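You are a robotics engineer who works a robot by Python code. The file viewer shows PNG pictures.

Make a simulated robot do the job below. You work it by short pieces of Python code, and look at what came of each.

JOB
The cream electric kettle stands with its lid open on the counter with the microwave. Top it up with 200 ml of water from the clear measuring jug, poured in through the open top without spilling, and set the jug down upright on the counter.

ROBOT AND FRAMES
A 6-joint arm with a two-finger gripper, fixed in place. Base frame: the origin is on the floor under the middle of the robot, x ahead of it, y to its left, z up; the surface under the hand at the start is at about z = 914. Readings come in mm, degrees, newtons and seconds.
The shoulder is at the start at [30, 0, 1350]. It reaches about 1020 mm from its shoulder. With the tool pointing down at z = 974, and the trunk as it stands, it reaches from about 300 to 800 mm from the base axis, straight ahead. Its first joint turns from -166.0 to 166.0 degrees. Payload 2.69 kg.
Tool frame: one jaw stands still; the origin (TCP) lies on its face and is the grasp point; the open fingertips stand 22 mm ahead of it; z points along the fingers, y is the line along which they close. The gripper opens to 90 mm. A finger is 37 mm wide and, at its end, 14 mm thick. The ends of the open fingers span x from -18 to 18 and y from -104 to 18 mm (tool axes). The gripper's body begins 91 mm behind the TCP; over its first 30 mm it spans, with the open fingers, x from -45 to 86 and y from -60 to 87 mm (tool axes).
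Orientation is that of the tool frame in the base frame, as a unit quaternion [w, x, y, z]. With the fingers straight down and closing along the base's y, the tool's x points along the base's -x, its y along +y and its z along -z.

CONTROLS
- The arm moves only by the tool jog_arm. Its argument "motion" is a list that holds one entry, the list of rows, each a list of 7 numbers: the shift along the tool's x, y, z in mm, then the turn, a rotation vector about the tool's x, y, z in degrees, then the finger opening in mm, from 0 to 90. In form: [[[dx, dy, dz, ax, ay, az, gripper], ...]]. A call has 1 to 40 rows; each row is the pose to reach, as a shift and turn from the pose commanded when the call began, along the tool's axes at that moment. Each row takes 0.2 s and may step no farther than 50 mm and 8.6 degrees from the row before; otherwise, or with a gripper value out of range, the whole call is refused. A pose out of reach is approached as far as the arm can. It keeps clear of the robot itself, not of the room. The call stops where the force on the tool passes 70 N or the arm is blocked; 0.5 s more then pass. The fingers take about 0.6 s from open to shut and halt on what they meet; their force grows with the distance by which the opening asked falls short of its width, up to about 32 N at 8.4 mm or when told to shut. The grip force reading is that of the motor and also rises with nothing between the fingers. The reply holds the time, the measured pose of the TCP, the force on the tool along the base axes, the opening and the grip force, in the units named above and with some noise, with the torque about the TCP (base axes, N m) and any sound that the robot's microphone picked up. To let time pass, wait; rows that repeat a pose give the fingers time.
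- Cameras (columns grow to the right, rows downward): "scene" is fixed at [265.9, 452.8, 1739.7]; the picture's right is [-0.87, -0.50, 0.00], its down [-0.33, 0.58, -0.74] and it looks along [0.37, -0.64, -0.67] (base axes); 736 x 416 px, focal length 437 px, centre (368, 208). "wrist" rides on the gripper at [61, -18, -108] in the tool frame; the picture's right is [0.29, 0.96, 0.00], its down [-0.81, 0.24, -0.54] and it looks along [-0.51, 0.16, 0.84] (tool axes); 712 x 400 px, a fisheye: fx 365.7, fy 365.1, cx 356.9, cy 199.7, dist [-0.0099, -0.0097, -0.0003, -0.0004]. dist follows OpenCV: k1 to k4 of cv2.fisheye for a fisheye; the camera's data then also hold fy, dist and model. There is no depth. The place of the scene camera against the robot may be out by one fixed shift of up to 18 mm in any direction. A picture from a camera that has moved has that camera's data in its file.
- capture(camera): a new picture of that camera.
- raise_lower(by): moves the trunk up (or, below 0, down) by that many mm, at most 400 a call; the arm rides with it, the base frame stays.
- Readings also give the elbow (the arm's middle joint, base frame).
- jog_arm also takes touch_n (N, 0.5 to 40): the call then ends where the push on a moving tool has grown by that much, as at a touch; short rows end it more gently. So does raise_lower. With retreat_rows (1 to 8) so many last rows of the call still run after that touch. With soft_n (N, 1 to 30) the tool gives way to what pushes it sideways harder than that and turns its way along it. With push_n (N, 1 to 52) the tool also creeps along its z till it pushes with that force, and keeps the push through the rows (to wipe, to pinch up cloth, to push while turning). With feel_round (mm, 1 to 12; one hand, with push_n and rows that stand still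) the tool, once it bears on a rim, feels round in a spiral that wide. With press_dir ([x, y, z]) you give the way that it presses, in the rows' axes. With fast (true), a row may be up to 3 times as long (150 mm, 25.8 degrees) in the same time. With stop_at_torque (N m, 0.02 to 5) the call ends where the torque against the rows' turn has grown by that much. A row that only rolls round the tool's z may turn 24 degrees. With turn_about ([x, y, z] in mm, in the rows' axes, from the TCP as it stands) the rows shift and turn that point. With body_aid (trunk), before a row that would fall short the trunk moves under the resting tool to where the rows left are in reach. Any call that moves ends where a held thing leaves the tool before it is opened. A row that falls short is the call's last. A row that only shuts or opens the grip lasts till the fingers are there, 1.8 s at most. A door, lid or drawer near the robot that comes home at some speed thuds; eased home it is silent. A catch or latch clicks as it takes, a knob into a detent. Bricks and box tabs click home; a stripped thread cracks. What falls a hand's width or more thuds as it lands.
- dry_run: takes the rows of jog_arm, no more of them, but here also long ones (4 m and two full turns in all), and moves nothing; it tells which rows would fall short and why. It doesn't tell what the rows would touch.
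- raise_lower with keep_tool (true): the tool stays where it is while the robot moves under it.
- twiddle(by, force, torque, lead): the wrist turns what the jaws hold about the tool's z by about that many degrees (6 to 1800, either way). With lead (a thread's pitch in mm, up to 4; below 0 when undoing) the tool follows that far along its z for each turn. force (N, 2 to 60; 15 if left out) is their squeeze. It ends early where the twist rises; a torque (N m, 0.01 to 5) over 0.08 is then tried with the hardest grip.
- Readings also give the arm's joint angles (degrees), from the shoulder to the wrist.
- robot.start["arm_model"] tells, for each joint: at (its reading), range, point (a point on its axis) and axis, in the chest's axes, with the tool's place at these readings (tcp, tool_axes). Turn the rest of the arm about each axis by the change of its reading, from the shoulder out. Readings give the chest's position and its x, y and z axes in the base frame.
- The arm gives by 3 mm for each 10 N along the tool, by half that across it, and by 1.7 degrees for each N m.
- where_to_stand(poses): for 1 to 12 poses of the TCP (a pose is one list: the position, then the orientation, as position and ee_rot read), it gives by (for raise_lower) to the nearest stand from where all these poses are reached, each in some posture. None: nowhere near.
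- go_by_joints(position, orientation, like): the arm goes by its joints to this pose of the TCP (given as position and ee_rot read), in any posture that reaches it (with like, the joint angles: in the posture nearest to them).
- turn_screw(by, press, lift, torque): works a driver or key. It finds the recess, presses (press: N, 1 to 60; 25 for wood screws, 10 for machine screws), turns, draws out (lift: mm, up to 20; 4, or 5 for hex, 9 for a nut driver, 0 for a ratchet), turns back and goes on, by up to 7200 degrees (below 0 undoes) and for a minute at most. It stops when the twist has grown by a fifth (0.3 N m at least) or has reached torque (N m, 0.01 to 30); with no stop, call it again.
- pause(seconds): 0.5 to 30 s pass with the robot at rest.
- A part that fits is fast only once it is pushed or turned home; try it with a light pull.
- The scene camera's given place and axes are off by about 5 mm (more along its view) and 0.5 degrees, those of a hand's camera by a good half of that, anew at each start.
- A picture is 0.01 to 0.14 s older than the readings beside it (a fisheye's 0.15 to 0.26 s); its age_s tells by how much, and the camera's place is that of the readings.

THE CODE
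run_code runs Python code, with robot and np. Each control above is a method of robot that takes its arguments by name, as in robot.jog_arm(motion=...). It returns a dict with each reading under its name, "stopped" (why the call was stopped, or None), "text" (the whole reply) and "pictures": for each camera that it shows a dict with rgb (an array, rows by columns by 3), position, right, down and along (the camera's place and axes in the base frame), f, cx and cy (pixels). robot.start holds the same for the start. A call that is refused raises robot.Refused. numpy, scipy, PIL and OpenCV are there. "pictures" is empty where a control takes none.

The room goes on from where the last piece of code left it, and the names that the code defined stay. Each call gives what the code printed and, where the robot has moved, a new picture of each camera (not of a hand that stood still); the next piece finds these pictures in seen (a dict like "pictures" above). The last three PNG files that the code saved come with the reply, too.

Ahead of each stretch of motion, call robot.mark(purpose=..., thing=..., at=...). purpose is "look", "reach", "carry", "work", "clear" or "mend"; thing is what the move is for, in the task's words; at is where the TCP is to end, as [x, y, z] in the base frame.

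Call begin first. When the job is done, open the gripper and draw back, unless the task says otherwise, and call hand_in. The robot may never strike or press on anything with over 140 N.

Request:
begin()

```text
The code runs in /workdir/runs/start0.
time_s: 0.0
position: [384.5, -228.8, 1392.7]
ee_rot: [-0.002, -0.001, 1.0, 0.0]
wrist_force: [0.3, -0.4, 0.2]
wrist_torque: [0.01, 0.02, -0.03]
opening: 90.0
grip_force: 0.0
joint angles: [32.9, 3.2, 0.0, 111.4, 0.0, 65.4, -32.9]
elbow: [83.9, -34.5, 1749.2]
trunk travel left (down, up): [-419.0, 121.0]
chest position: [2.2, -1.1, 1349.2]
chest axes: [[1.0, 0.0, -0.0018], [0.0, 1.0, 0.0009], [0.0018, -0.0009, 1.0]]
at 0 s; pictures: scene, wrist
```

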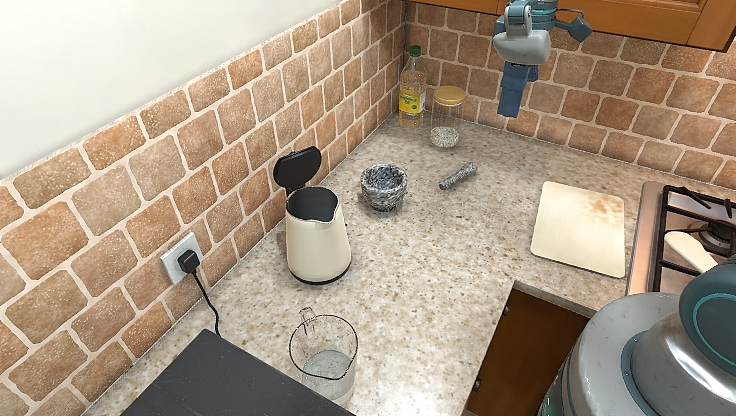

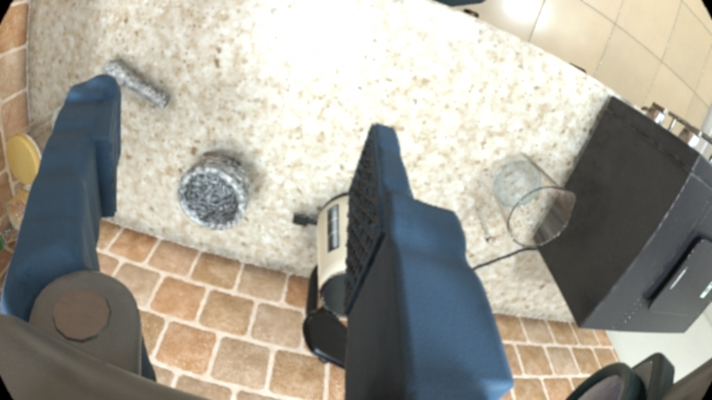

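```python
import cv2, numpy as np
from PIL import Image
S=robot.start
print(S.keys())
for k,v in S['pictures'].items():
    print(k,{a:(b if a!='rgb' else b.shape) for a,b in v.items()})
print(S['arm_model'])
print(S['text'])
def crop(img,x0,y0,x1,y1,s,name):
    c=img[y0:y1,x0:x1]
    c=cv2.resize(c,None,fx=s,fy=s,interpolation=cv2.INTER_CUBIC)
    Image.fromarray(c).save(name)
sc=S['pictures']['scene']; wr=S['pictures']['wrist']
crop(sc['rgb'],265,290,385,416,7,'a.png')
crop(sc['rgb'],255,135,375,295,6,'b.png')
crop(wr['rgb'],460,135,600,265,7,'c.png')
```

```text
dict_keys(['stopped', 'text', 'time_s', 'position', 'ee_rot', 'wrist_force', 'wrist_torque', 'opening', 'grip_force', 'joint angles', 'elbow', 'trunk travel left (down, up)', 'chest position', 'chest axes', 'pictures', 'arm_model'])
scene {'position': array([ 265.9,  452.8, 1739.7]), 'right': array([-0.8688, -0.4952,  0.    ]), 'down': array([-0.3332,  0.5844, -0.7399]), 'along': array([ 0.3664, -0.6428, -0.6727]), 'f': 437.0, 'cx': 368.0, 'cy': 208.0, 'age_s': 0.094, 'rgb': (416, 736, 3)}
wrist {'position': array([ 323.5, -245.9, 1501. ]), 'right': array([-2.895e-01,  9.572e-01,  5.000e-04]), 'down': array([0.809 , 0.2443, 0.5347]), 'along': array([ 0.5117,  0.1552, -0.845 ]), 'f': 365.7, 'cx': 356.9, 'cy': 199.7, 'fy': 365.1, 'dist': array([-0.0099, -0.0097, -0.0003, -0.0004]), 'model': 'fisheye', 'age_s': 0.198, 'rgb': (400, 712, 3)}
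{'at': [32.86, 3.15, 0.0, 111.44, 0.02, 65.38, -32.87], 'range': [[-164.0, 164.0], [-84.0, 118.0], [0.0, 0.0], [2.0, 147.0], [-164.0, 164.0], [-115.0, 115.0], [-172.0, 172.0]], 'point': [[27.9, 1.1, -172.4], [27.6, 1.2, 0.7], [33.0, -2.3, 122.2], [78.8, -31.9, 403.7], [184.2, -100.0, 390.0], [378.8, -225.7, 284.5], [379.0, -225.7, 214.5]], 'axis': [[0.0018, -0.0009, -1.0], [0.5426, 0.84, 0.0002], [0.0, 0.0, 0.0], [0.5426, 0.84, 0.0002], [0.7646, -0.4938, -0.4143], [0.5427, 0.8399, 0.0005], [0.0024, -0.001, -1.0]], 'slides': [False, False, False, False, False, False, False], 'tcp': [379.4, -225.9, 46.5], 'tool_axes': [[-1.0, -0.0001, -0.0024], [-0.0001, 1.0, -0.001], [0.0024, -0.001, -1.0]]}
time_s: 0.0
position: [384.5, -228.8, 1392.7]
ee_rot: [-0.002, -0.001, 1.0, 0.0]
wrist_force: [0.3, -0.4, 0.2]
wrist_torque: [0.01, 0.02, -0.03]
opening: 90.0
grip_force: 0.0
joint angles: [32.9, 3.2, 0.0, 111.4, 0.0, 65.4, -32.9]
elbow: [83.9, -34.5, 1749.2]
trunk travel left (down, up): [-419.0, 121.0]
chest position: [2.2, -1.1, 1349.2]
chest axes: [[1.0, 0.0, -0.0018], [0.0, 1.0, 0.0009], [0.0018, -0.0009, 1.0]]
at 0 s; pictures: a.png, b.png, c.png
```

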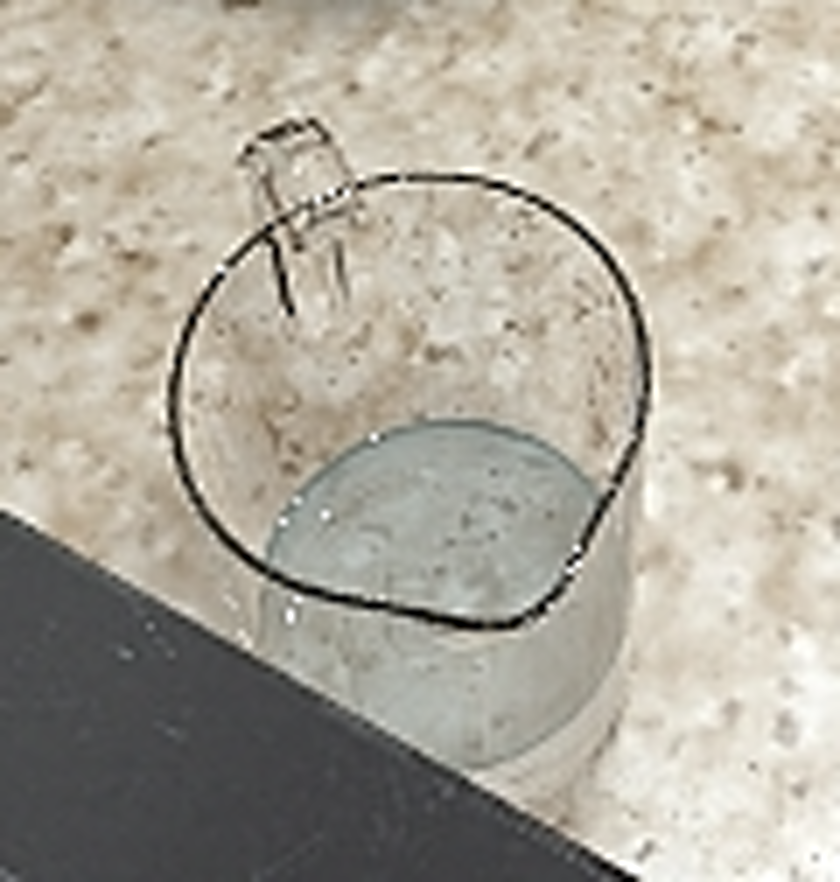

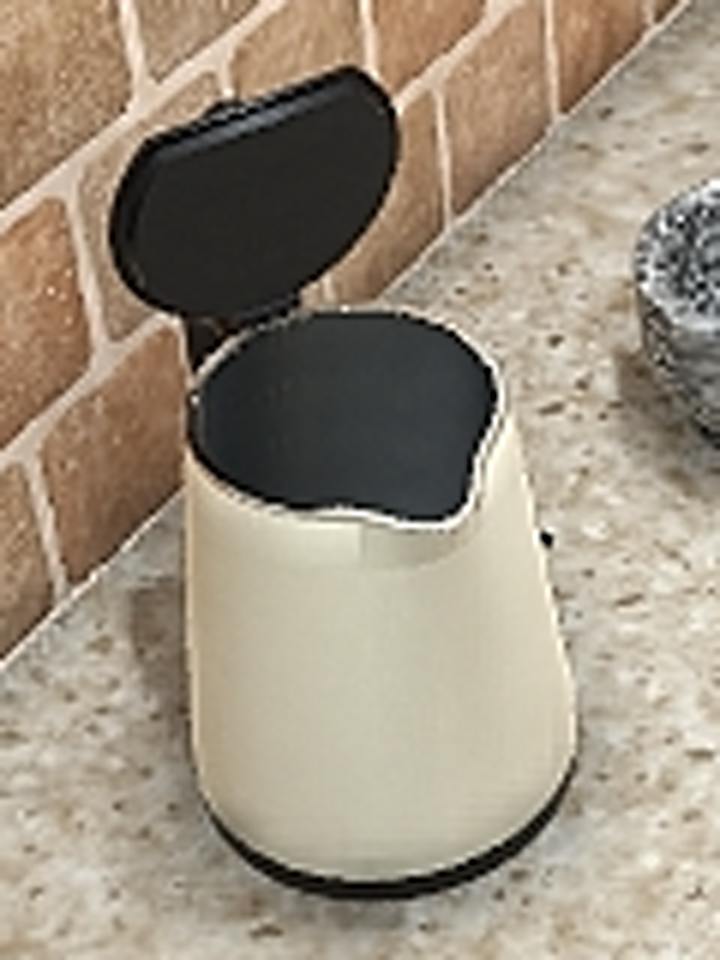

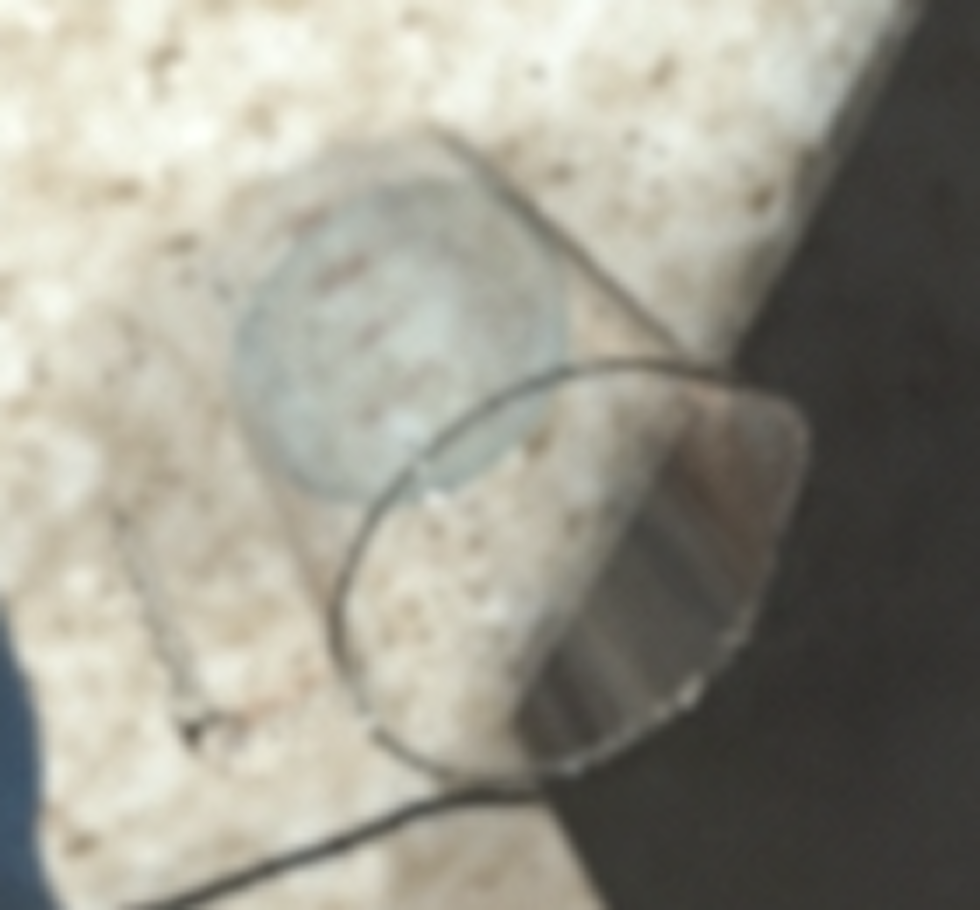

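```python
from scipy.spatial.transform import Rotation as Rot
from scipy.optimize import least_squares
def ray(cam,u,v):
    if cam.get('model')=='fisheye':
        K=np.array([[cam['f'],0,cam['cx']],[0,cam['fy'],cam['cy']],[0,0,1]])
        x=(u-cam['cx'])/cam['f']; y=(v-cam['cy'])/cam['fy']; td=np.hypot(x,y); t=td
        k=cam['dist']
        for _ in range(30): t=td/(1+k[0]*t**2+k[1]*t**4+k[2]*t**6+k[3]*t**8)
        d=np.sin(t)*(x/td*cam['right']+y/td*cam['down'])+np.cos(t)*cam['along']
    else:
        d=(u-cam['cx'])/cam['f']*cam['right']+(v-cam['cy'])/cam['f']*cam['down']+cam['along']
    return d/np.linalg.norm(d)
def proj(cam,P):
    P=np.atleast_2d(P)-cam['position']
    x=P@cam['right'];y=P@cam['down'];z=P@cam['along']
    if cam.get('model')=='fisheye':
        r=np.hypot(x,y);t=np.arctan2(r,z);k=cam['dist']
        td=t*(1+k[0]*t**2+k[1]*t**4+k[2]*t**6+k[3]*t**8)
        return np.c_[cam['cx']+cam['f']*td*x/r,cam['cy']+cam['fy']*td*y/r]
    return np.c_[cam['cx']+cam['f']*x/z,cam['cy']+cam['f']*y/z]
def onz(cam,u,v,z):
    d=ray(cam,u,v);return cam['position']+d*(z-cam['position'][2])/d[2]
def tri(obs):
    A=np.zeros((3,3));b=np.zeros(3)
    for cam,u,v in obs:
        d=ray(cam,u,v);M=np.eye(3)-np.outer(d,d);A+=M;b+=M@cam['position']
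    p=np.linalg.solve(A,b)
    return p.round(1),[round(float(np.linalg.norm(np.cross(p-c['position'],ray(c,u,v)))),1) for c,u,v in obs]
def avgcap(name,n=8):
    ims=[]
    for i in range(n):
        r=robot.capture(camera=name); p=r['pictures'][name]; ims.append(p['rgb'].astype(float))
    p=dict(p); p['rgb']=np.clip(np.mean(ims,0),0,255).astype(np.uint8); return p
sc=avgcap('scene',6); wr=avgcap('wrist',6)
A=lambda x,y:(265+(x+.5)/7-.5,290+(y+.5)/7-.5)
B=lambda x,y:(255+(x+.5)/6-.5,135+(y+.5)/6-.5)
C=lambda x,y:(460+(x+.5)/7-.5,135+(y+.5)/7-.5)
print('spout',tri([(sc,*A(515,625)),(wr,*C(800,408))]))
print('handle corner',tri([(sc,*A(280,135)),(wr,*C(195,735))]))
print('water ctr',tri([(sc,*A(445,598)),(wr,*C(400,342))]))
print('rim ctr',tri([(sc,*A(410,395)),(wr,*C(555,572))]))
print('pestle',tri([(sc,442,186),(wr,165,102)]),tri([(sc,474,166),(wr,110,66)]))
print('mortar',tri([(sc,384,180),(wr,212,198)]))
for n,p in dict(k1=(320,284),e1=(515,280),e2=(462,413),w1=(85,413),w2=(395,112),w3=(640,168)).items(): print(n,onz(sc,*p,914).round())
crop(sc['rgb'],0,0,736,416,2,'a.png');crop(wr['rgb'],0,0,712,400,2,'b.png');crop(wr['rgb'],460,135,600,265,7,'c.png')
```

```text
spout (array([ 480.3,  178.4, 1046.3]), [1.4, 1.4])
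handle corner (array([ 621.1,   82.6, 1025.5]), [2.9, 2.9])
water ctr (array([537.8, 137.4, 936.5]), [4.2, 4.2])
rim ctr (array([ 539.4,  138.8, 1043.4]), [4.1, 4.1])
pestle (array([ 575.8, -532.2,  913.2]), [2.7, 2.7]) (array([ 522.3, -657. ,  925.5]), [2.3, 2.3])
mortar (array([ 701.2, -395. ,  984.2]), [4.7, 4.7])
k1 [682. -49. 914.]
e1 [ 286. -288.  914.]
e2 [285.  68. 914.]
w1 [892. 414. 914.]
w2 [ 891. -845.  914.]
w3 [  70. -918.  914.]
at 0 s; pictures: a.png, b.png, c.png
```

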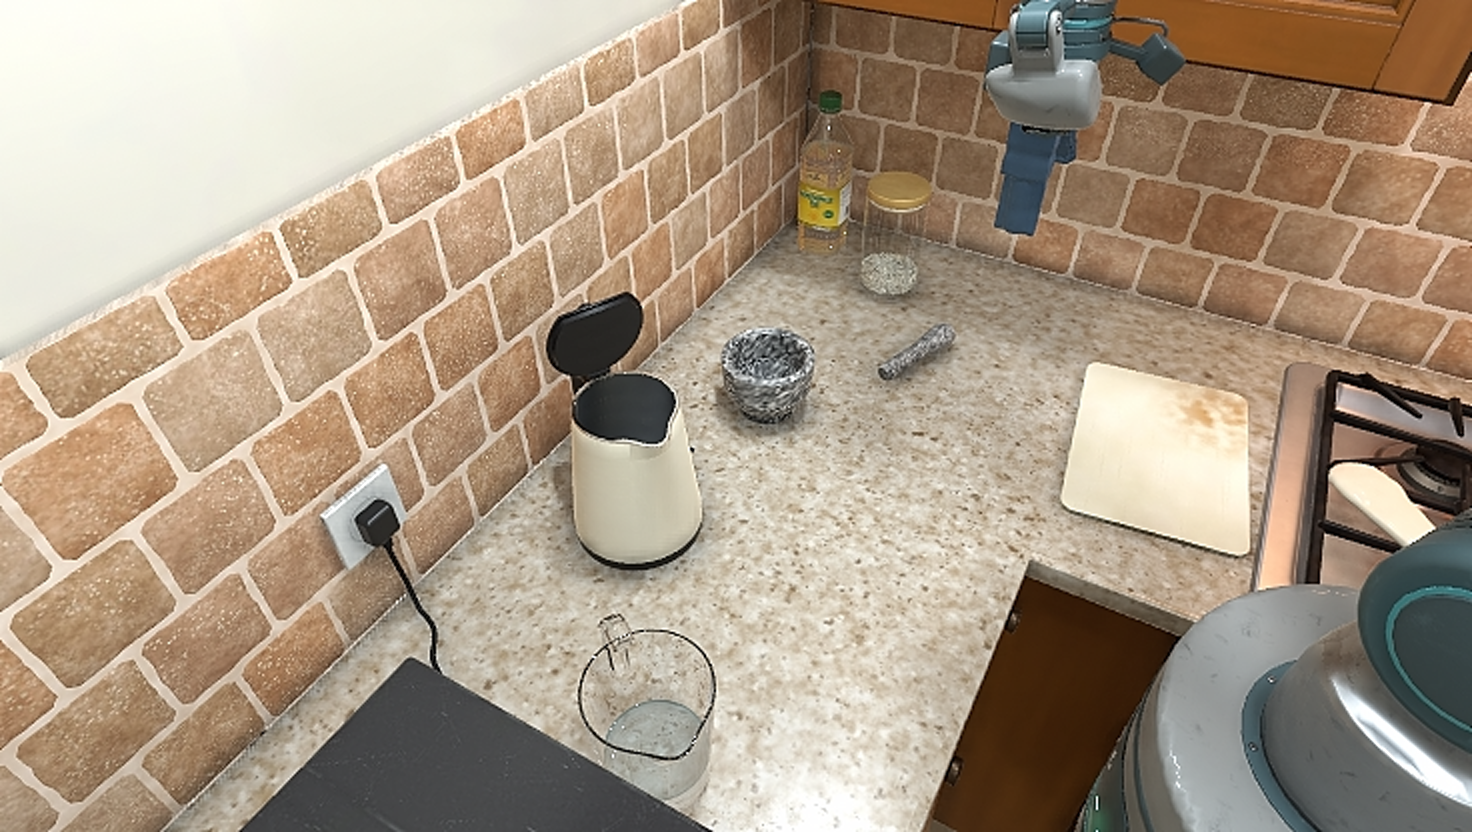

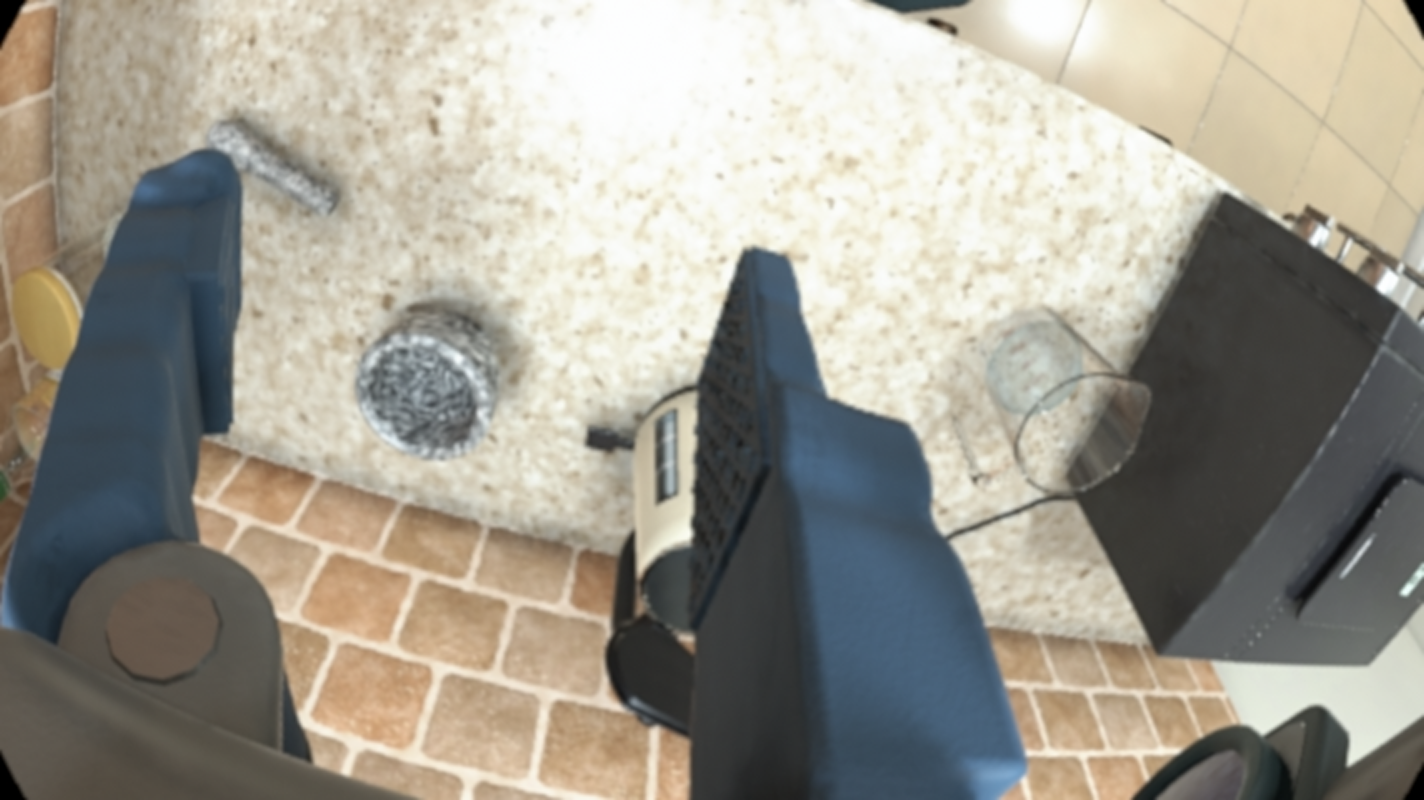

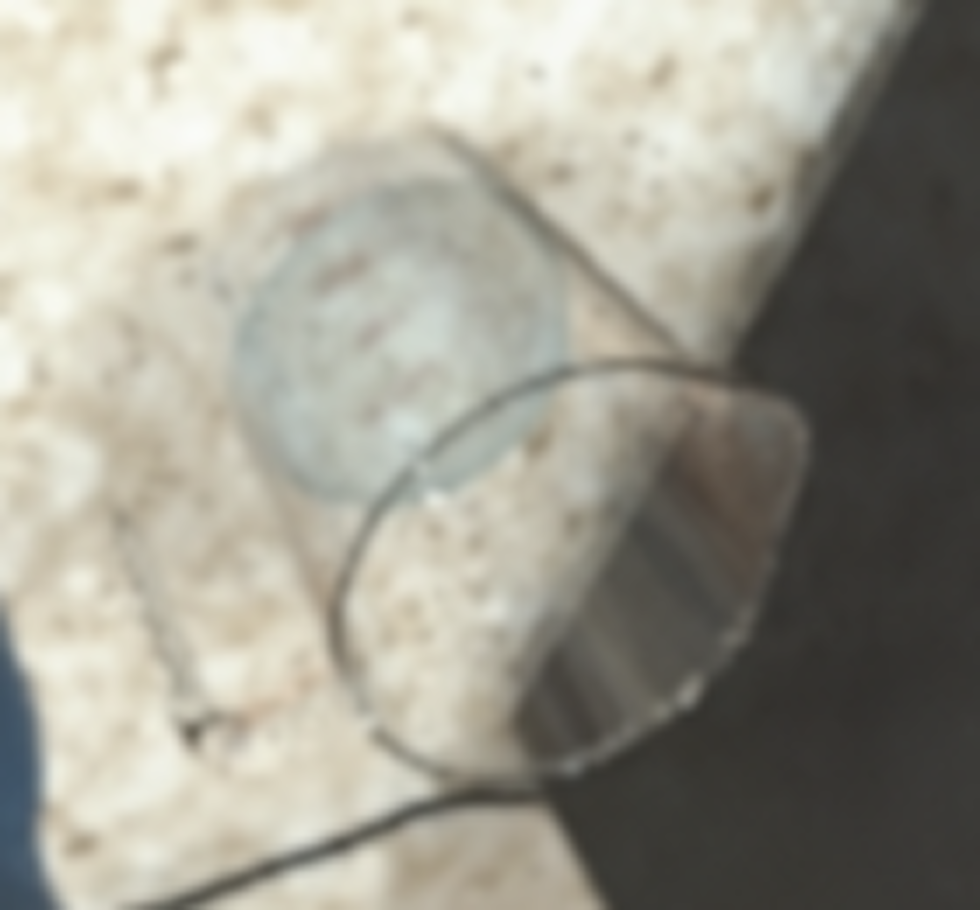

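```python
def ortho(cam,z,x0=250,x1=920,y0=-700,y1=350,s=1.0):
    xs=np.arange(x1,x0,-s);ys=np.arange(y1,y0,-s)
    X,Y=np.meshgrid(xs,ys,indexing='ij')
    uv=proj(cam,np.c_[X.ravel(),Y.ravel(),np.full(X.size,z)]).astype(np.float32)
    return cv2.remap(cam['rgb'],uv[:,0].reshape(X.shape),uv[:,1].reshape(X.shape),cv2.INTER_CUBIC)
o1=ortho(sc,914);o2=ortho(wr,914)
Image.fromarray(o1).save('a.png');Image.fromarray(o2).save('b.png')
def hp(o):
    g=o[...,2].astype(np.float32);return cv2.GaussianBlur(g,(0,0),2.5)-cv2.GaussianBlur(g,(0,0),12)
g1,g2=hp(o1),hp(o2)
M=[]
for x in range(340,860,60):
  for y in range(-620,200,70):
    i=920-x;j=350-y;h=32;w=25
    if i-h-w<0 or j-h-w<0 or i+h+w>g1.shape[0] or j+h+w>g1.shape[1]: continue
    r=cv2.matchTemplate(g1[i-h-w:i+h+w,j-h-w:j+h+w],g2[i-h:i+h,j-h:j+h],cv2.TM_CCOEFF_NORMED)
    _,m,_,l=cv2.minMaxLoc(r)
    if m>0.65: print(x,y,round(m,2),-(l[1]-w),-(l[0]-w)); M.append((x,y,m,-(l[1]-w),-(l[0]-w)))
```

```text
340 -130 0.68 -20 19
340 -60 0.92 -7 9
340 10 0.96 -6 9
400 -200 0.87 -6 10
400 -130 0.96 -6 10
400 -60 0.97 -6 10
400 10 0.96 -7 10
460 -620 0.98 -4 11
460 -550 0.97 -4 11
460 -480 0.95 -5 11
460 -410 0.98 -5 11
460 -340 0.86 -5 11
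460 -270 0.86 -6 12
460 -200 0.92 -6 11
460 -130 0.97 -6 11
460 -60 0.97 -6 11
460 10 0.98 -7 10
460 80 0.97 -7 10
520 -620 0.8 -3 12
520 -550 0.91 -5 12
520 -480 0.97 -5 12
520 -410 0.97 -5 12
520 -340 0.95 -6 12
520 -270 0.97 -6 12
520 -200 0.8 -6 13
520 -60 0.94 -7 11
520 10 0.71 -7 11
580 -550 0.7 -6 -2
580 -480 0.94 -5 13
580 -410 0.96 -5 13
580 -340 0.97 -6 13
580 -270 0.97 -6 13
580 80 0.72 -9 12
640 -550 0.95 -5 14
640 -480 0.68 -7 14
640 -410 0.75 -7 14
640 -340 0.88 -7 14
640 -270 0.97 -7 14
640 -200 0.66 -8 12
700 -270 0.92 -7 14
760 -620 0.67 -4 17
at 0 s; pictures: a.png, b.png
```

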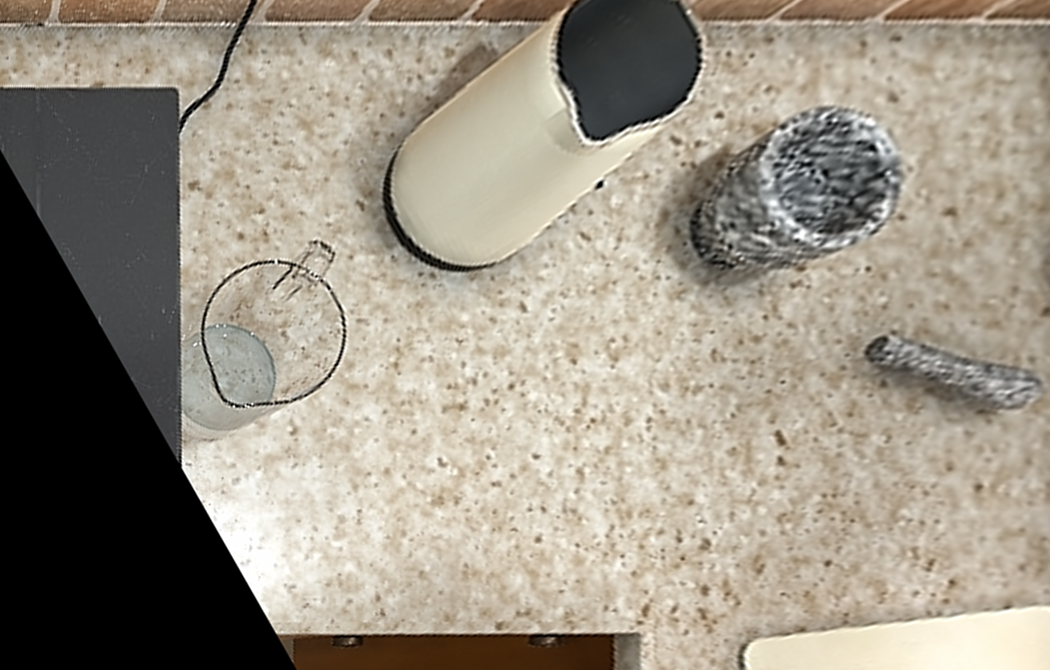

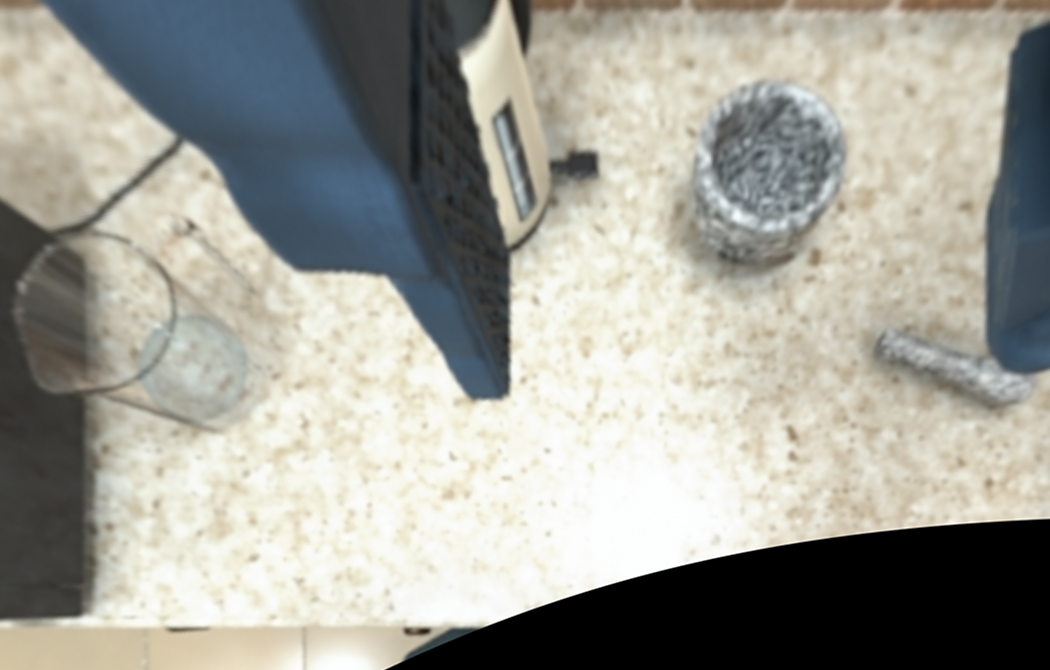

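```python
MM=np.array([m for m in M if m[2]>0.85])
uvw=proj(wr,np.c_[MM[:,0],MM[:,1],np.full(len(MM),914)])
uvs=proj(sc,np.c_[MM[:,0]+MM[:,3],MM[:,1]+MM[:,4],np.full(len(MM),914)])
def adj(cam,p):
    # p in camera axes
    c=dict(cam);Bm=np.c_[cam['right'],cam['down'],cam['along']]
    c['position']=cam['position']+Bm@p[:3]
    B2=Bm@Rot.from_rotvec(np.radians(p[3:6])).as_matrix()
    c['right'],c['down'],c['along']=B2.T
    return c
def res(p):
    s=adj(sc,p[:6]);w=adj(wr,p[6:12]);z=914+p[12]
    P=np.array([onz(w,*u,z) for u in uvw])
    return np.r_[((proj(s,P)-uvs)/0.3).ravel(),p[:3]/9,p[3:6]/0.35,p[6:9]/2,p[9:12]/0.2,p[12]/1.5]
f=least_squares(res,np.zeros(13));print(f.x.round(2),np.std(f.fun))
PS,PW=f.x[:6],f.x[6:12]
s2=adj(sc,PS);w2=adj(wr,PW)
print('spout',tri([(s2,*A(515,625)),(w2,*C(800,408))]))
print('handle corner',tri([(s2,*A(280,135)),(w2,*C(195,735))]))
print('water ctr',tri([(s2,*A(445,598)),(w2,*C(400,342))]))
rimS=[A(*p) for p in [(172,410),(185,330),(225,265),(290,213),(370,182),(440,176),(520,193),(590,240),(635,305),(648,380),(195,495),(240,555)]]
rimW=[C(*p) for p in [(335,630),(352,560),(385,503),(450,432),(520,388),(348,690),(400,755),(450,778),(570,768),(640,735),(690,695),(735,640)]]
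def fitc(obs,p0):
    def r(p):
        o=[]
        for cam,pts in obs:
            for u in pts:
                q=onz(cam,*u,p[2]);o.append(np.hypot(q[0]-p[0],q[1]-p[1])-p[3])
        return o
    f=least_squares(r,p0);return f.x.round(1),np.round(f.fun,1)
print('rim',fitc([(s2,rimS),(w2,rimW)],[540,138,1045,58]))
wS=[A(*p) for p in [(265,560),(300,500),(375,440),(460,420),(540,440),(595,485),(628,600),(605,680),(545,740),(480,768)]]
wW=[C(*p) for p in [(235,370),(260,290),(330,215),(420,178),(490,195),(565,300),(550,390),(500,455),(400,503),(320,498),(260,450)]]
print('water',fitc([(s2,wS),(w2,wW)],[540,138,945,48]))
D=lambda x,y:((x+.5)/2-.5,(y+.5)/2-.5)
print('mw top back corner',tri([(s2,*D(410,657)),(w2,*D(1160,654))]))
for n,p in dict(mwfront=(1224,193),mwback=(1075,495)).items(): print(n,onz(w2,*D(*p),920).round())
kS=[B(*p) for p in [(190,420),(205,375),(250,335),(310,312),(370,308),(430,320),(480,350),(502,395),(205,470),(245,500),(290,514)]]
kW=[D(*p) for p in [(690,546),(665,553),(645,573),(641,595),(652,618),(675,629)]]
print('kettle',fitc([(s2,kS),(w2,kW)],[730,-110,1100,55]))
crop(wr['rgb'],285,180,365,380,5,'a.png')
crop(sc['rgb'],480,0,610,130,7,'b.png')
```

```text
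[ 4.42 -5.43  4.99  0.28 -0.19  0.48  0.4   0.35 -0.31 -0.   -0.06 -0.1
 -0.27] 0.4450929644353086
spout (array([ 480.9,  171.6, 1054.1]), [1.9, 1.9])
handle corner (array([ 619.7,   76.9, 1034.8]), [0.9, 0.9])
water ctr (array([538.2, 131.2, 946.1]), [0.3, 0.3])
rim (array([ 538.6,  131.7, 1058.3,   59.1]), array([-0.5,  0.2,  0.4,  0. , -0.1, -0.1, -0.2, -0.6, -0.1, -0. , -0.8,
        0.1,  0.5,  0.3, -0.2,  0.3,  0.5, -0.6, -0.4,  0.5,  0.4,  0.6,
        0.2, -0.3]))
water (array([537.7, 131. , 950.8,  50. ]), array([ 0.6, -0.4, -0.1,  0.5,  0.3,  0.2, -0. ,  1.1,  0.7,  0.4, -0.2,
       -0.2, -0.1,  0.8, -1.7, -1.9,  0. ,  0.7,  0.4, -0. , -1.1]))
mw top back corner (array([ 653.3,  253.1, 1182.9]), [0.8, 0.8])
mwfront [306. 263. 920.]
mwback [679. 291. 920.]
kettle (array([ 734.1, -121.4, 1107.6,   57.3]), array([-1.7, -1.3, -0.6,  0. , -0.4, -0.5,  0.4,  0.9,  0.1,  0.9,  1.5,
       -3.1, -0.1,  0.3,  1.1,  3.2, -0.6]))
at 0 s; pictures: a.png, b.png
```

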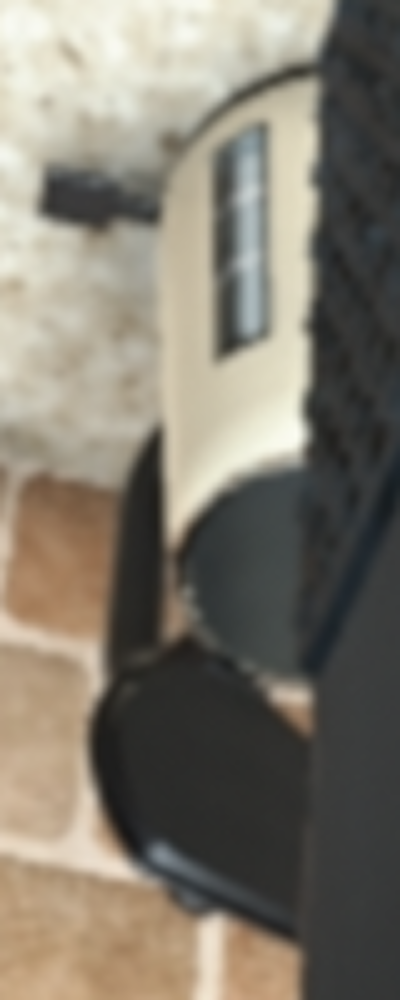

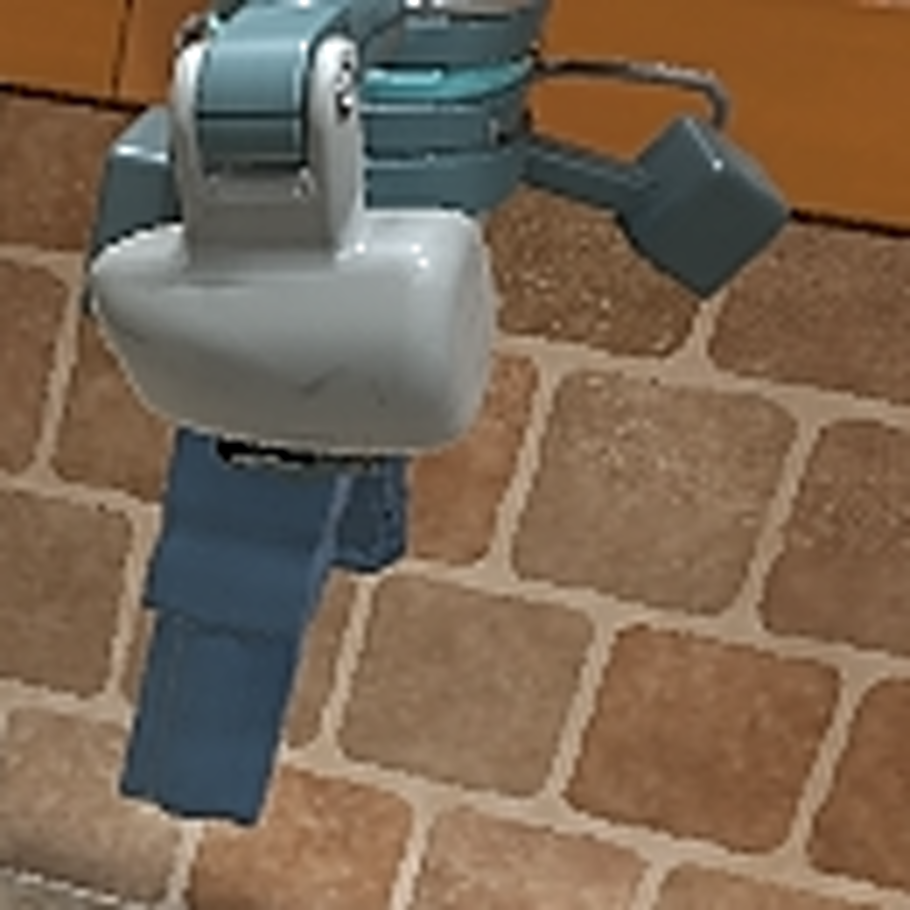

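```python
def RofQ(q): return Rot.from_quat([q[1],q[2],q[3],q[0]]).as_matrix()
def QofR(R):
    q=Rot.from_matrix(R).as_quat();return [float(q[3]),float(q[0]),float(q[1]),float(q[2])]
R0=RofQ(S['ee_rot']);p0=np.array(S['position'])
def toolpt(cam,p,R,u,v,x):
    o=R.T@(cam['position']-p);d=R.T@ray(cam,u,v);return (o+d*(x-o[0])/d[0]).round(1)
for n,q in dict(tipin=(752,250),tipout=(790,260),s1in=(778,388),s1out=(826,395),s2=(912,425),s3=(935,520),s4=(965,570),s5=(1025,770),padend=(768,465),inner=(805,640),
                mtip=(228,155),mtipout=(140,180),mpadend=(230,432),mpadend2=(200,432),mtip2=(190,200),pivot=(163,628)).items():
    print(n,toolpt(wr,p0,R0,*D(*q),18))
for n,q in dict(tipfar=(703,355),padendfar=(695,628),mtip=(240,185),mpadend=(230,432),m3=(240,310)).items(): print(n,toolpt(wr,p0,R0,*D(*q),-18))
AM=S['arm_model']
def fk(q,chest=np.array(S['chest position']),CA=np.array(S['chest axes']).T,allp=False):
    R=np.eye(3);t=np.zeros(3);pts=[]
    for i in range(7):
        a=np.array(AM['axis'][i]);p=np.array(AM['point'][i]);pts.append(chest+CA@(R@p+t))
        if np.linalg.norm(a)<.5: continue
        Ri=Rot.from_rotvec(a/np.linalg.norm(a)*np.radians(q[i]-AM['at'][i])).as_matrix()
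        t=t+R@(p-Ri@p);R=R@Ri
    P=chest+CA@(R@np.array(AM['tcp'])+t);RR=CA@R@np.array(AM['tool_axes']).T
    return (P,RR,np.array(pts)) if allp else (P,RR)
def ik(P,R,q0,dz=0):
    ch=np.array(S['chest position'])+[0,0,dz]
    def r(q):
        p,rr=fk(q,ch);return np.r_[p-P,300*Rot.from_matrix(rr@R.T).as_rotvec(),q[2]]
    f=least_squares(r,q0);return f.x,np.linalg.norm(f.fun)
def Rtool(az,pitch):
    a,p=np.radians([az,pitch]);z=np.array([np.cos(a)*np.cos(p),np.sin(a)*np.cos(p),-np.sin(p)]);y=np.array([-np.sin(a),np.cos(a),0]);return np.c_[np.cross(y,z),y,z]
Rg=Rtool(56,20);Pg=np.array([610,83,1000.])
for q0 in ([15,70,0,90,70,-70,0],[15,70,0,90,-70,-70,0],[15,70,0,90,-100,70,150],[15,70,0,90,100,70,-150]):
    q,e=ik(Pg,Rg,q0);print(q.round(),round(e,1))
crop(wr['rgb'],0,50,200,400,3,'a.png')
```

```text
tipin [18.   3.1 17. ]
tipout [18.  10.6 17.6]
s1in [ 18.    4.3 -30.4]
s1out [ 18.  11. -29.]
s2 [ 18.   23.2 -30.9]
s3 [ 18.   21.4 -50.1]
s4 [ 18.   23.1 -57.5]
s5 [ 18.   22.8 -81.7]
padend [ 18.    1.9 -47.1]
inner [ 18.    3.8 -70.2]
mtip [ 18.  -95.1   3.7]
mtipout [  18.  -102.4  -14.2]
mpadend [ 18.  -49.5 -62.9]
mpadend2 [ 18.  -52.3 -64.1]
mtip2 [ 18.  -87.6 -17.8]
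pivot [ 18.  -43.9 -84.4]
tipfar [-18.    4.1  40. ]
padendfar [-18.    3.9 -40.3]
mtip [ -18.  -138.9   73.9]
mpadend [-18.  -76.5 -25.5]
m3 [-18.  -96.4  10.2]
[ 13.  70.  -0. 105. -70. -68.   5.] 0.0
[ 13.  70.   0. 105. -70. -68.   5.] 0.0
[  13.   70.    0.  105. -250.   68.  185.] 0.0
[  13.   70.    0.  105.  110.   68. -175.] 0.0
at 0 s; pictures: a.png
```

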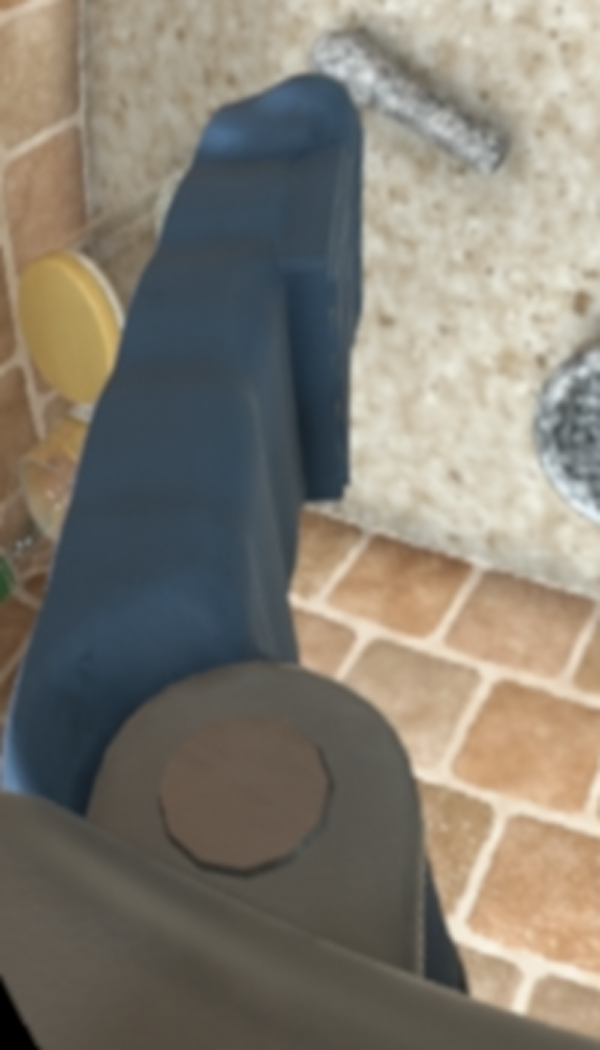

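```python
r=robot.capture(camera='scene');print(r['text'])
def smooth(t): return t*t*(3-2*t)
from scipy.spatial.transform import Slerp
def slerp(Ra,Rb,t): return (Rot.from_rotvec(Rot.from_matrix(Rb@Ra.T).as_rotvec()*t)).as_matrix()@Ra
def bez(P,t):
    P=[np.array(p,float) for p in P]
    while len(P)>1: P=[a*(1-t)+b*t for a,b in zip(P,P[1:])]
    return P[0]
cmd=[p0.copy(),R0.copy()]
def rows_of(poses):
    p,R=cmd
    return [[*map(float,R.T@(P-p)),*map(float,np.degrees(Rot.from_matrix(R.T@RR).as_rotvec())),float(g)] for P,RR,g in poses]
LOG=[]
def go(poses,**kw):
    r=robot.jog_arm(motion=[rows_of(poses)],**kw)
    if r['stopped']: cmd[0]=np.array(r['position']);cmd[1]=RofQ(r['ee_rot'])
    else: cmd[0]=np.array(poses[-1][0],float);cmd[1]=poses[-1][1].copy()
    LOG.append(r);print(r['text'])
    print('err',(np.array(r['position'])-poses[-1][0]).round(1),np.degrees(Rot.from_matrix(RofQ(r['ee_rot'])@poses[-1][1].T).as_rotvec()).round(2))
    return r
Ppre=Pg-85*Rg[:,2]
N=20
path1=[(bez([p0,p0+[70,50,-130],Ppre-110*Rg[:,2],Ppre],t),slerp(R0,Rg,min(1,t*1.08)),90-45*t) for t in np.linspace(0,1,N+1)[1:]]
q=np.array(S['joint angles'])
for P,R,g in path1:
    q,e=ik(P,R,q)
    c=dict(wr);c['position']=P+R@R0.T@(wr['position']-p0)
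    for k in('right','down','along'): c[k]=R@R0.T@wr[k]
    print(P.round(),q.round(),round(e,1),proj(c,np.array([[734,-121,1108],[538,131,1058],[617,78,1000]])).round().tolist())
print(robot.dry_run(motion=[rows_of(path1)])['text'])
```

```text
taken
[ 395. -221. 1373.] [ 33.   4.   0. 114.   4.  60. -38.] 0.0 [[341.0, 281.0], [533.0, 207.0], [473.0, 213.0]]
[ 405. -212. 1352.] [ 33.   5.   0. 116.   8.  55. -43.] 0.0 [[325.0, 267.0], [527.0, 197.0], [464.0, 200.0]]
[ 415. -203. 1331.] [ 34.   7.  -0. 119.  14.  51. -50.] 0.0 [[309.0, 253.0], [521.0, 188.0], [456.0, 187.0]]
[ 425. -192. 1309.] [ 34.   8.   0. 121.  20.  46. -58.] 0.0 [[292.0, 240.0], [516.0, 180.0], [447.0, 175.0]]
[ 434. -181. 1286.] [ 34.  10.   0. 124.  27.  42. -67.] 0.0 [[275.0, 228.0], [511.0, 173.0], [439.0, 163.0]]
[ 444. -170. 1264.] [ 34.  13.  -0. 126.  36.  39. -78.] 0.0 [[257.0, 217.0], [507.0, 168.0], [432.0, 152.0]]
[ 453. -158. 1242.] [ 34.  16.   0. 127.  46.  37. -90.] 0.0 [[238.0, 207.0], [503.0, 163.0], [424.0, 142.0]]
[ 462. -145. 1219.] [  34.   19.   -0.  129.   57.   36. -103.] 0.0 [[218.0, 198.0], [499.0, 160.0], [417.0, 133.0]]
[ 471. -133. 1198.] [  33.   23.    0.  130.   67.   37. -117.] 0.0 [[197.0, 191.0], [496.0, 158.0], [409.0, 124.0]]
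[ 479. -119. 1176.] [  33.   27.   -0.  130.   76.   38. -129.] 0.0 [[175.0, 185.0], [492.0, 158.0], [402.0, 117.0]]
[ 488. -106. 1156.] [  32.   32.    0.  130.   83.   41. -139.] 0.0 [[151.0, 181.0], [489.0, 160.0], [395.0, 110.0]]
[ 497.  -92. 1136.] [  32.   36.   -0.  129.   89.   45. -148.] 0.0 [[127.0, 178.0], [485.0, 163.0], [388.0, 104.0]]
[ 505.  -78. 1117.] [  31.   41.    0.  128.   93.   49. -156.] 0.0 [[102.0, 178.0], [481.0, 168.0], [381.0, 99.0]]
[ 514.  -65. 1100.] [  30.   46.    0.  126.   96.   52. -162.] 0.0 [[75.0, 179.0], [477.0, 174.0], [373.0, 96.0]]
[ 523.  -51. 1083.] [  29.   50.    0.  124.   97.   56. -166.] 0.0 [[49.0, 183.0], [472.0, 181.0], [366.0, 93.0]]
[ 531.  -37. 1069.] [  28.   54.   -0.  121.   98.   60. -170.] 0.0 [[22.0, 188.0], [467.0, 190.0], [359.0, 91.0]]
[ 540.  -23. 1056.] [  27.   58.    0.  118.   98.   64. -173.] 0.0 [[-4.0, 196.0], [463.0, 200.0], [352.0, 90.0]]
[ 548.  -10. 1045.] [  26.   62.    0.  115.   98.   68. -176.] 0.0 [[-30.0, 205.0], [458.0, 209.0], [346.0, 89.0]]
[ 557.    4. 1036.] [  24.   64.    0.  113.   99.   70. -177.] 0.0 [[-50.0, 221.0], [457.0, 223.0], [342.0, 95.0]]
[ 565.   17. 1029.] [  22.   65.    0.  112.  101.   69. -177.] 0.0 [[-65.0, 240.0], [462.0, 241.0], [340.0, 105.0]]
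would fall short: row 18, 19, 20 (row 18: joint 6 at its end (1 is at the shoulder); short by 20.0 mm and 5.0 degrees; another posture of the arm reaches the last pose; with body_aid the robot looks for a place from which the rows are in reach)
at 0 s; pictures: scene, wrist
```

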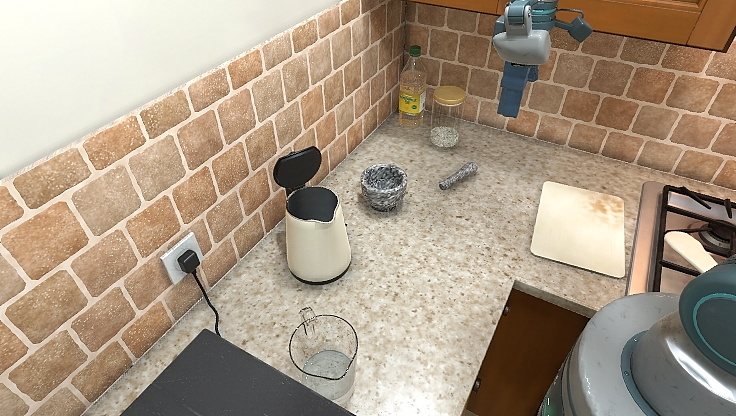

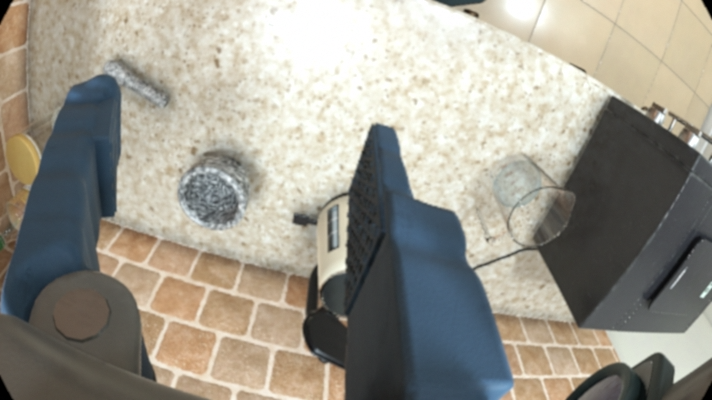

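```python
qs=np.array(S['joint angles'])
Ppre=Pg-95*Rg[:,2]
qpre,e=ik(Ppre,Rg,[15,70,0,100,-70,-70,0]);print(Ppre,qpre.round())
KC=np.array([734,-121,1108.])
for t in np.linspace(0,1,16):
    P,R,pts=fk(qs+(qpre-qs)*t,allp=True)
    tip2=P+R@[0,-104,10]
    print(round(t,2),P.round(),tip2.round(),pts[5].round(),R[:,2].round(2),'dK',np.hypot(*(P-KC)[:2]).round(),np.hypot(*(tip2-KC)[:2]).round())
# rough pour check
JC=np.array([538.5,131.5,914.])
def Rz(a): return Rot.from_euler('z',a,degrees=True).as_matrix()
def Ry(a): return Rot.from_euler('y',a,degrees=True).as_matrix()
RJ0=Rz(146)
lip=np.array([70,0,143.])
Tj_p=RJ0.T@(Pg-JC);Tj_R=RJ0.T@Rg
for az in (15,30,45):
    q=qpre.copy()
    for a in np.linspace(146,az,6):
        q,e=ik(np.array([580,-100,1150]),Rz(a)@Tj_R,q)
    for tilt in (30,60,75,90,100):
        RJ=Rz(az)@Ry(tilt);L=KC+Rz(az)@[-20,0,25]
        P=L+RJ@(Tj_p-lip);R=RJ@Tj_R
        q,e=ik(P,R,q);print(az,tilt,P.round(),(P-238*R[:,2]).round(),q.round(),round(e,1))
```

```text
[ 560.08040273    8.99115352 1032.49191362] [ 24.  65.   0. 112. -81. -70.   3.]
0.0 [ 382. -227. 1395.] [ 382. -331. 1385.] [ 382. -227. 1633.] [-0. -0. -1.] dK 368.0 410.0
0.07 [ 408. -260. 1365.] [ 410. -365. 1367.] [ 400. -234. 1602.] [ 0.03 -0.11 -0.99] dK 355.0 406.0
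0.13 [ 435. -288. 1337.] [ 441. -392. 1349.] [ 417. -239. 1569.] [ 0.08 -0.21 -0.98] dK 342.0 399.0
0.2 [ 465. -309. 1310.] [ 475. -411. 1331.] [ 432. -242. 1536.] [ 0.14 -0.28 -0.95] dK 329.0 389.0
0.27 [ 496. -323. 1283.] [ 511. -422. 1311.] [ 445. -243. 1501.] [ 0.21 -0.33 -0.92] dK 312.0 374.0
0.33 [ 527. -328. 1255.] [ 549. -424. 1289.] [ 456. -244. 1466.] [ 0.3  -0.35 -0.89] dK 293.0 355.0
0.4 [ 557. -323. 1227.] [ 586. -416. 1265.] [ 464. -242. 1430.] [ 0.39 -0.34 -0.86] dK 268.0 330.0
0.47 [ 585. -309. 1197.] [ 621. -398. 1238.] [ 470. -239. 1394.] [ 0.48 -0.29 -0.83] dK 240.0 300.0
0.53 [ 609. -286. 1168.] [ 651. -372. 1208.] [ 474. -235. 1358.] [ 0.56 -0.21 -0.8 ] dK 207.0 264.0
0.6 [ 626. -254. 1138.] [ 676. -337. 1177.] [ 476. -230. 1321.] [ 0.63 -0.1  -0.77] dK 171.0 224.0
0.67 [ 637. -215. 1110.] [ 694. -295. 1146.] [ 475. -224. 1285.] [ 0.68  0.03 -0.73] dK 136.0 179.0
0.73 [ 638. -172. 1085.] [ 703. -248. 1116.] [ 472. -216. 1249.] [ 0.7   0.19 -0.69] dK 108.0 130.0
0.8 [ 631. -125. 1063.] [ 703. -196. 1087.] [ 466. -207. 1214.] [ 0.69  0.35 -0.63] dK 103.0 81.0
0.87 [ 615.  -77. 1047.] [ 694. -143. 1063.] [ 458. -198. 1180.] [ 0.66  0.51 -0.56] dK 127.0 46.0
0.93 [ 591.  -32. 1036.] [ 677.  -91. 1043.] [ 448. -187. 1146.] [ 0.6   0.65 -0.46] dK 169.0 65.0
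1.0 [ 560.    9. 1032.] [ 652.  -41. 1029.] [ 435. -176. 1114.] [ 0.53  0.78 -0.34] dK 217.0 115.0
15 30 [ 556. -168. 1162.] [ 538.   58. 1232.] [ -7.  52.  -0. 108.  98. -75. -53.] 0.0
15 60 [ 591. -159. 1240.] [ 602.   75. 1281.] [ -7.  51.  -0.  96. 104. -87. -94.] 0.0
15 75 [ 622. -151. 1269.] [ 640.   86. 1290.] [  -8.   54.   -0.   87.  103.  -94. -114.] 0.0
15 90 [ 660. -141. 1289.] [ 680.   96. 1289.] [  -8.   58.   -0.   77.  100.  -99. -134.] 0.0
15 100 [ 687. -133. 1297.] [ 706.  103. 1283.] [  -9.   63.    0.   69.   96. -102. -147.] 0.0
30 30 [ 575. -213. 1162.] [4.980e+02 1.000e+00 1.232e+03] [ -0.  49.   0. 116.  76. -68. -47.] 0.0
30 60 [ 606. -195. 1240.] [ 555.   34. 1281.] [ -4.  47.   0. 106.  87. -77. -88.] 0.0
30 75 [ 634. -179. 1269.] [ 590.   54. 1290.] [  -6.   49.   -0.   99.   88.  -83. -108.] 0.0
30 90 [ 667. -159. 1289.] [ 626.   75. 1289.] [  -7.   52.   -0.   91.   88.  -88. -127.] 0.0
30 100 [ 691. -145. 1297.] [ 649.   88. 1283.] [  -8.   56.   -0.   85.   86.  -91. -139.] 0.0
45 30 [ 604. -251. 1162.] [ 474.  -64. 1232.] [  8.  48.   0. 119.  51. -65. -42.] 0.0
45 60 [ 629. -225. 1240.] [ 521.  -17. 1281.] [  2.  44.  -0. 113.  66. -70. -82.] 0.0
45 75 [ 652. -203. 1269.] [ 550.   11. 1290.] [  -1.   45.   -0.  108.   70.  -75. -101.] 0.0
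45 90 [ 679. -175. 1289.] [ 579.   40. 1289.] [  -4.   48.    0.  102.   72.  -80. -119.] 0.0
45 100 [ 699. -155. 1297.] [ 598.   59. 1283.] [  -6.   50.   -0.   97.   72.  -83. -130.] 0.0
at 0 s; pictures: none, as the robot has not moved
```

```python
def wcam(P,R):
    c=dict(wr);c['position']=P+R@R0.T@(wr['position']-p0)
    for k in('right','down','along'): c[k]=R@R0.T@wr[k]
    return c
for Pv,az,pt in [((520,-140,1215),15,40),((510,-120,1200),20,38),((510,-150,1220),10,40),((510,-110,1190),22,36)]:
    Pv=np.array(Pv,float);Rv=Rtool(az,pt)
    qv,e=ik(Pv,Rv,[25,30,0,120,-70,-40,20]);print(Pv,az,pt,qv.round(),round(e,1),proj(wcam(Pv,Rv),np.array([KC,[538,131,1058]])).round().tolist())
    print([fk(qs+(qv-qs)*t)[0].round().tolist() for t in np.linspace(0,1,7)])
```

```text
[ 520. -140. 1215.] 15 40 [ 31.  24.   0. 136. -63. -38.  24.] 0.0 [[303.0, 103.0], [630.0, 113.0]]
[[382.0, -227.0, 1395.0], [405.0, -278.0, 1351.0], [436.0, -307.0, 1316.0], [471.0, -309.0, 1285.0], [504.0, -279.0, 1256.0], [523.0, -220.0, 1231.0], [520.0, -140.0, 1215.0]]
[ 510. -120. 1200.] 20 38 [ 31.  26.   0. 138. -63. -43.  18.] 0.0 [[260.0, 98.0], [597.0, 117.0]]
[[382.0, -227.0, 1395.0], [406.0, -279.0, 1346.0], [438.0, -308.0, 1306.0], [473.0, -306.0, 1271.0], [504.0, -270.0, 1239.0], [519.0, -205.0, 1212.0], [510.0, -120.0, 1200.0]]
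[ 510. -150. 1220.] 10 40 [ 31.  22.   0. 138. -57. -37.  22.] 0.0 [[329.0, 110.0], [645.0, 111.0]]
[[382.0, -227.0, 1395.0], [403.0, -274.0, 1350.0], [430.0, -301.0, 1314.0], [462.0, -303.0, 1284.0], [491.0, -277.0, 1256.0], [510.0, -224.0, 1233.0], [510.0, -150.0, 1220.0]]
[ 510. -110. 1190.] 22 36 [ 31.  29.   0. 138. -62. -47.  14.] 0.0 [[242.0, 94.0], [588.0, 118.0]]
[[382.0, -227.0, 1395.0], [408.0, -279.0, 1342.0], [441.0, -307.0, 1299.0], [477.0, -303.0, 1261.0], [508.0, -265.0, 1226.0], [521.0, -196.0, 1200.0], [510.0, -110.0, 1190.0]]
at 0 s; pictures: none, as the robot has not moved
```

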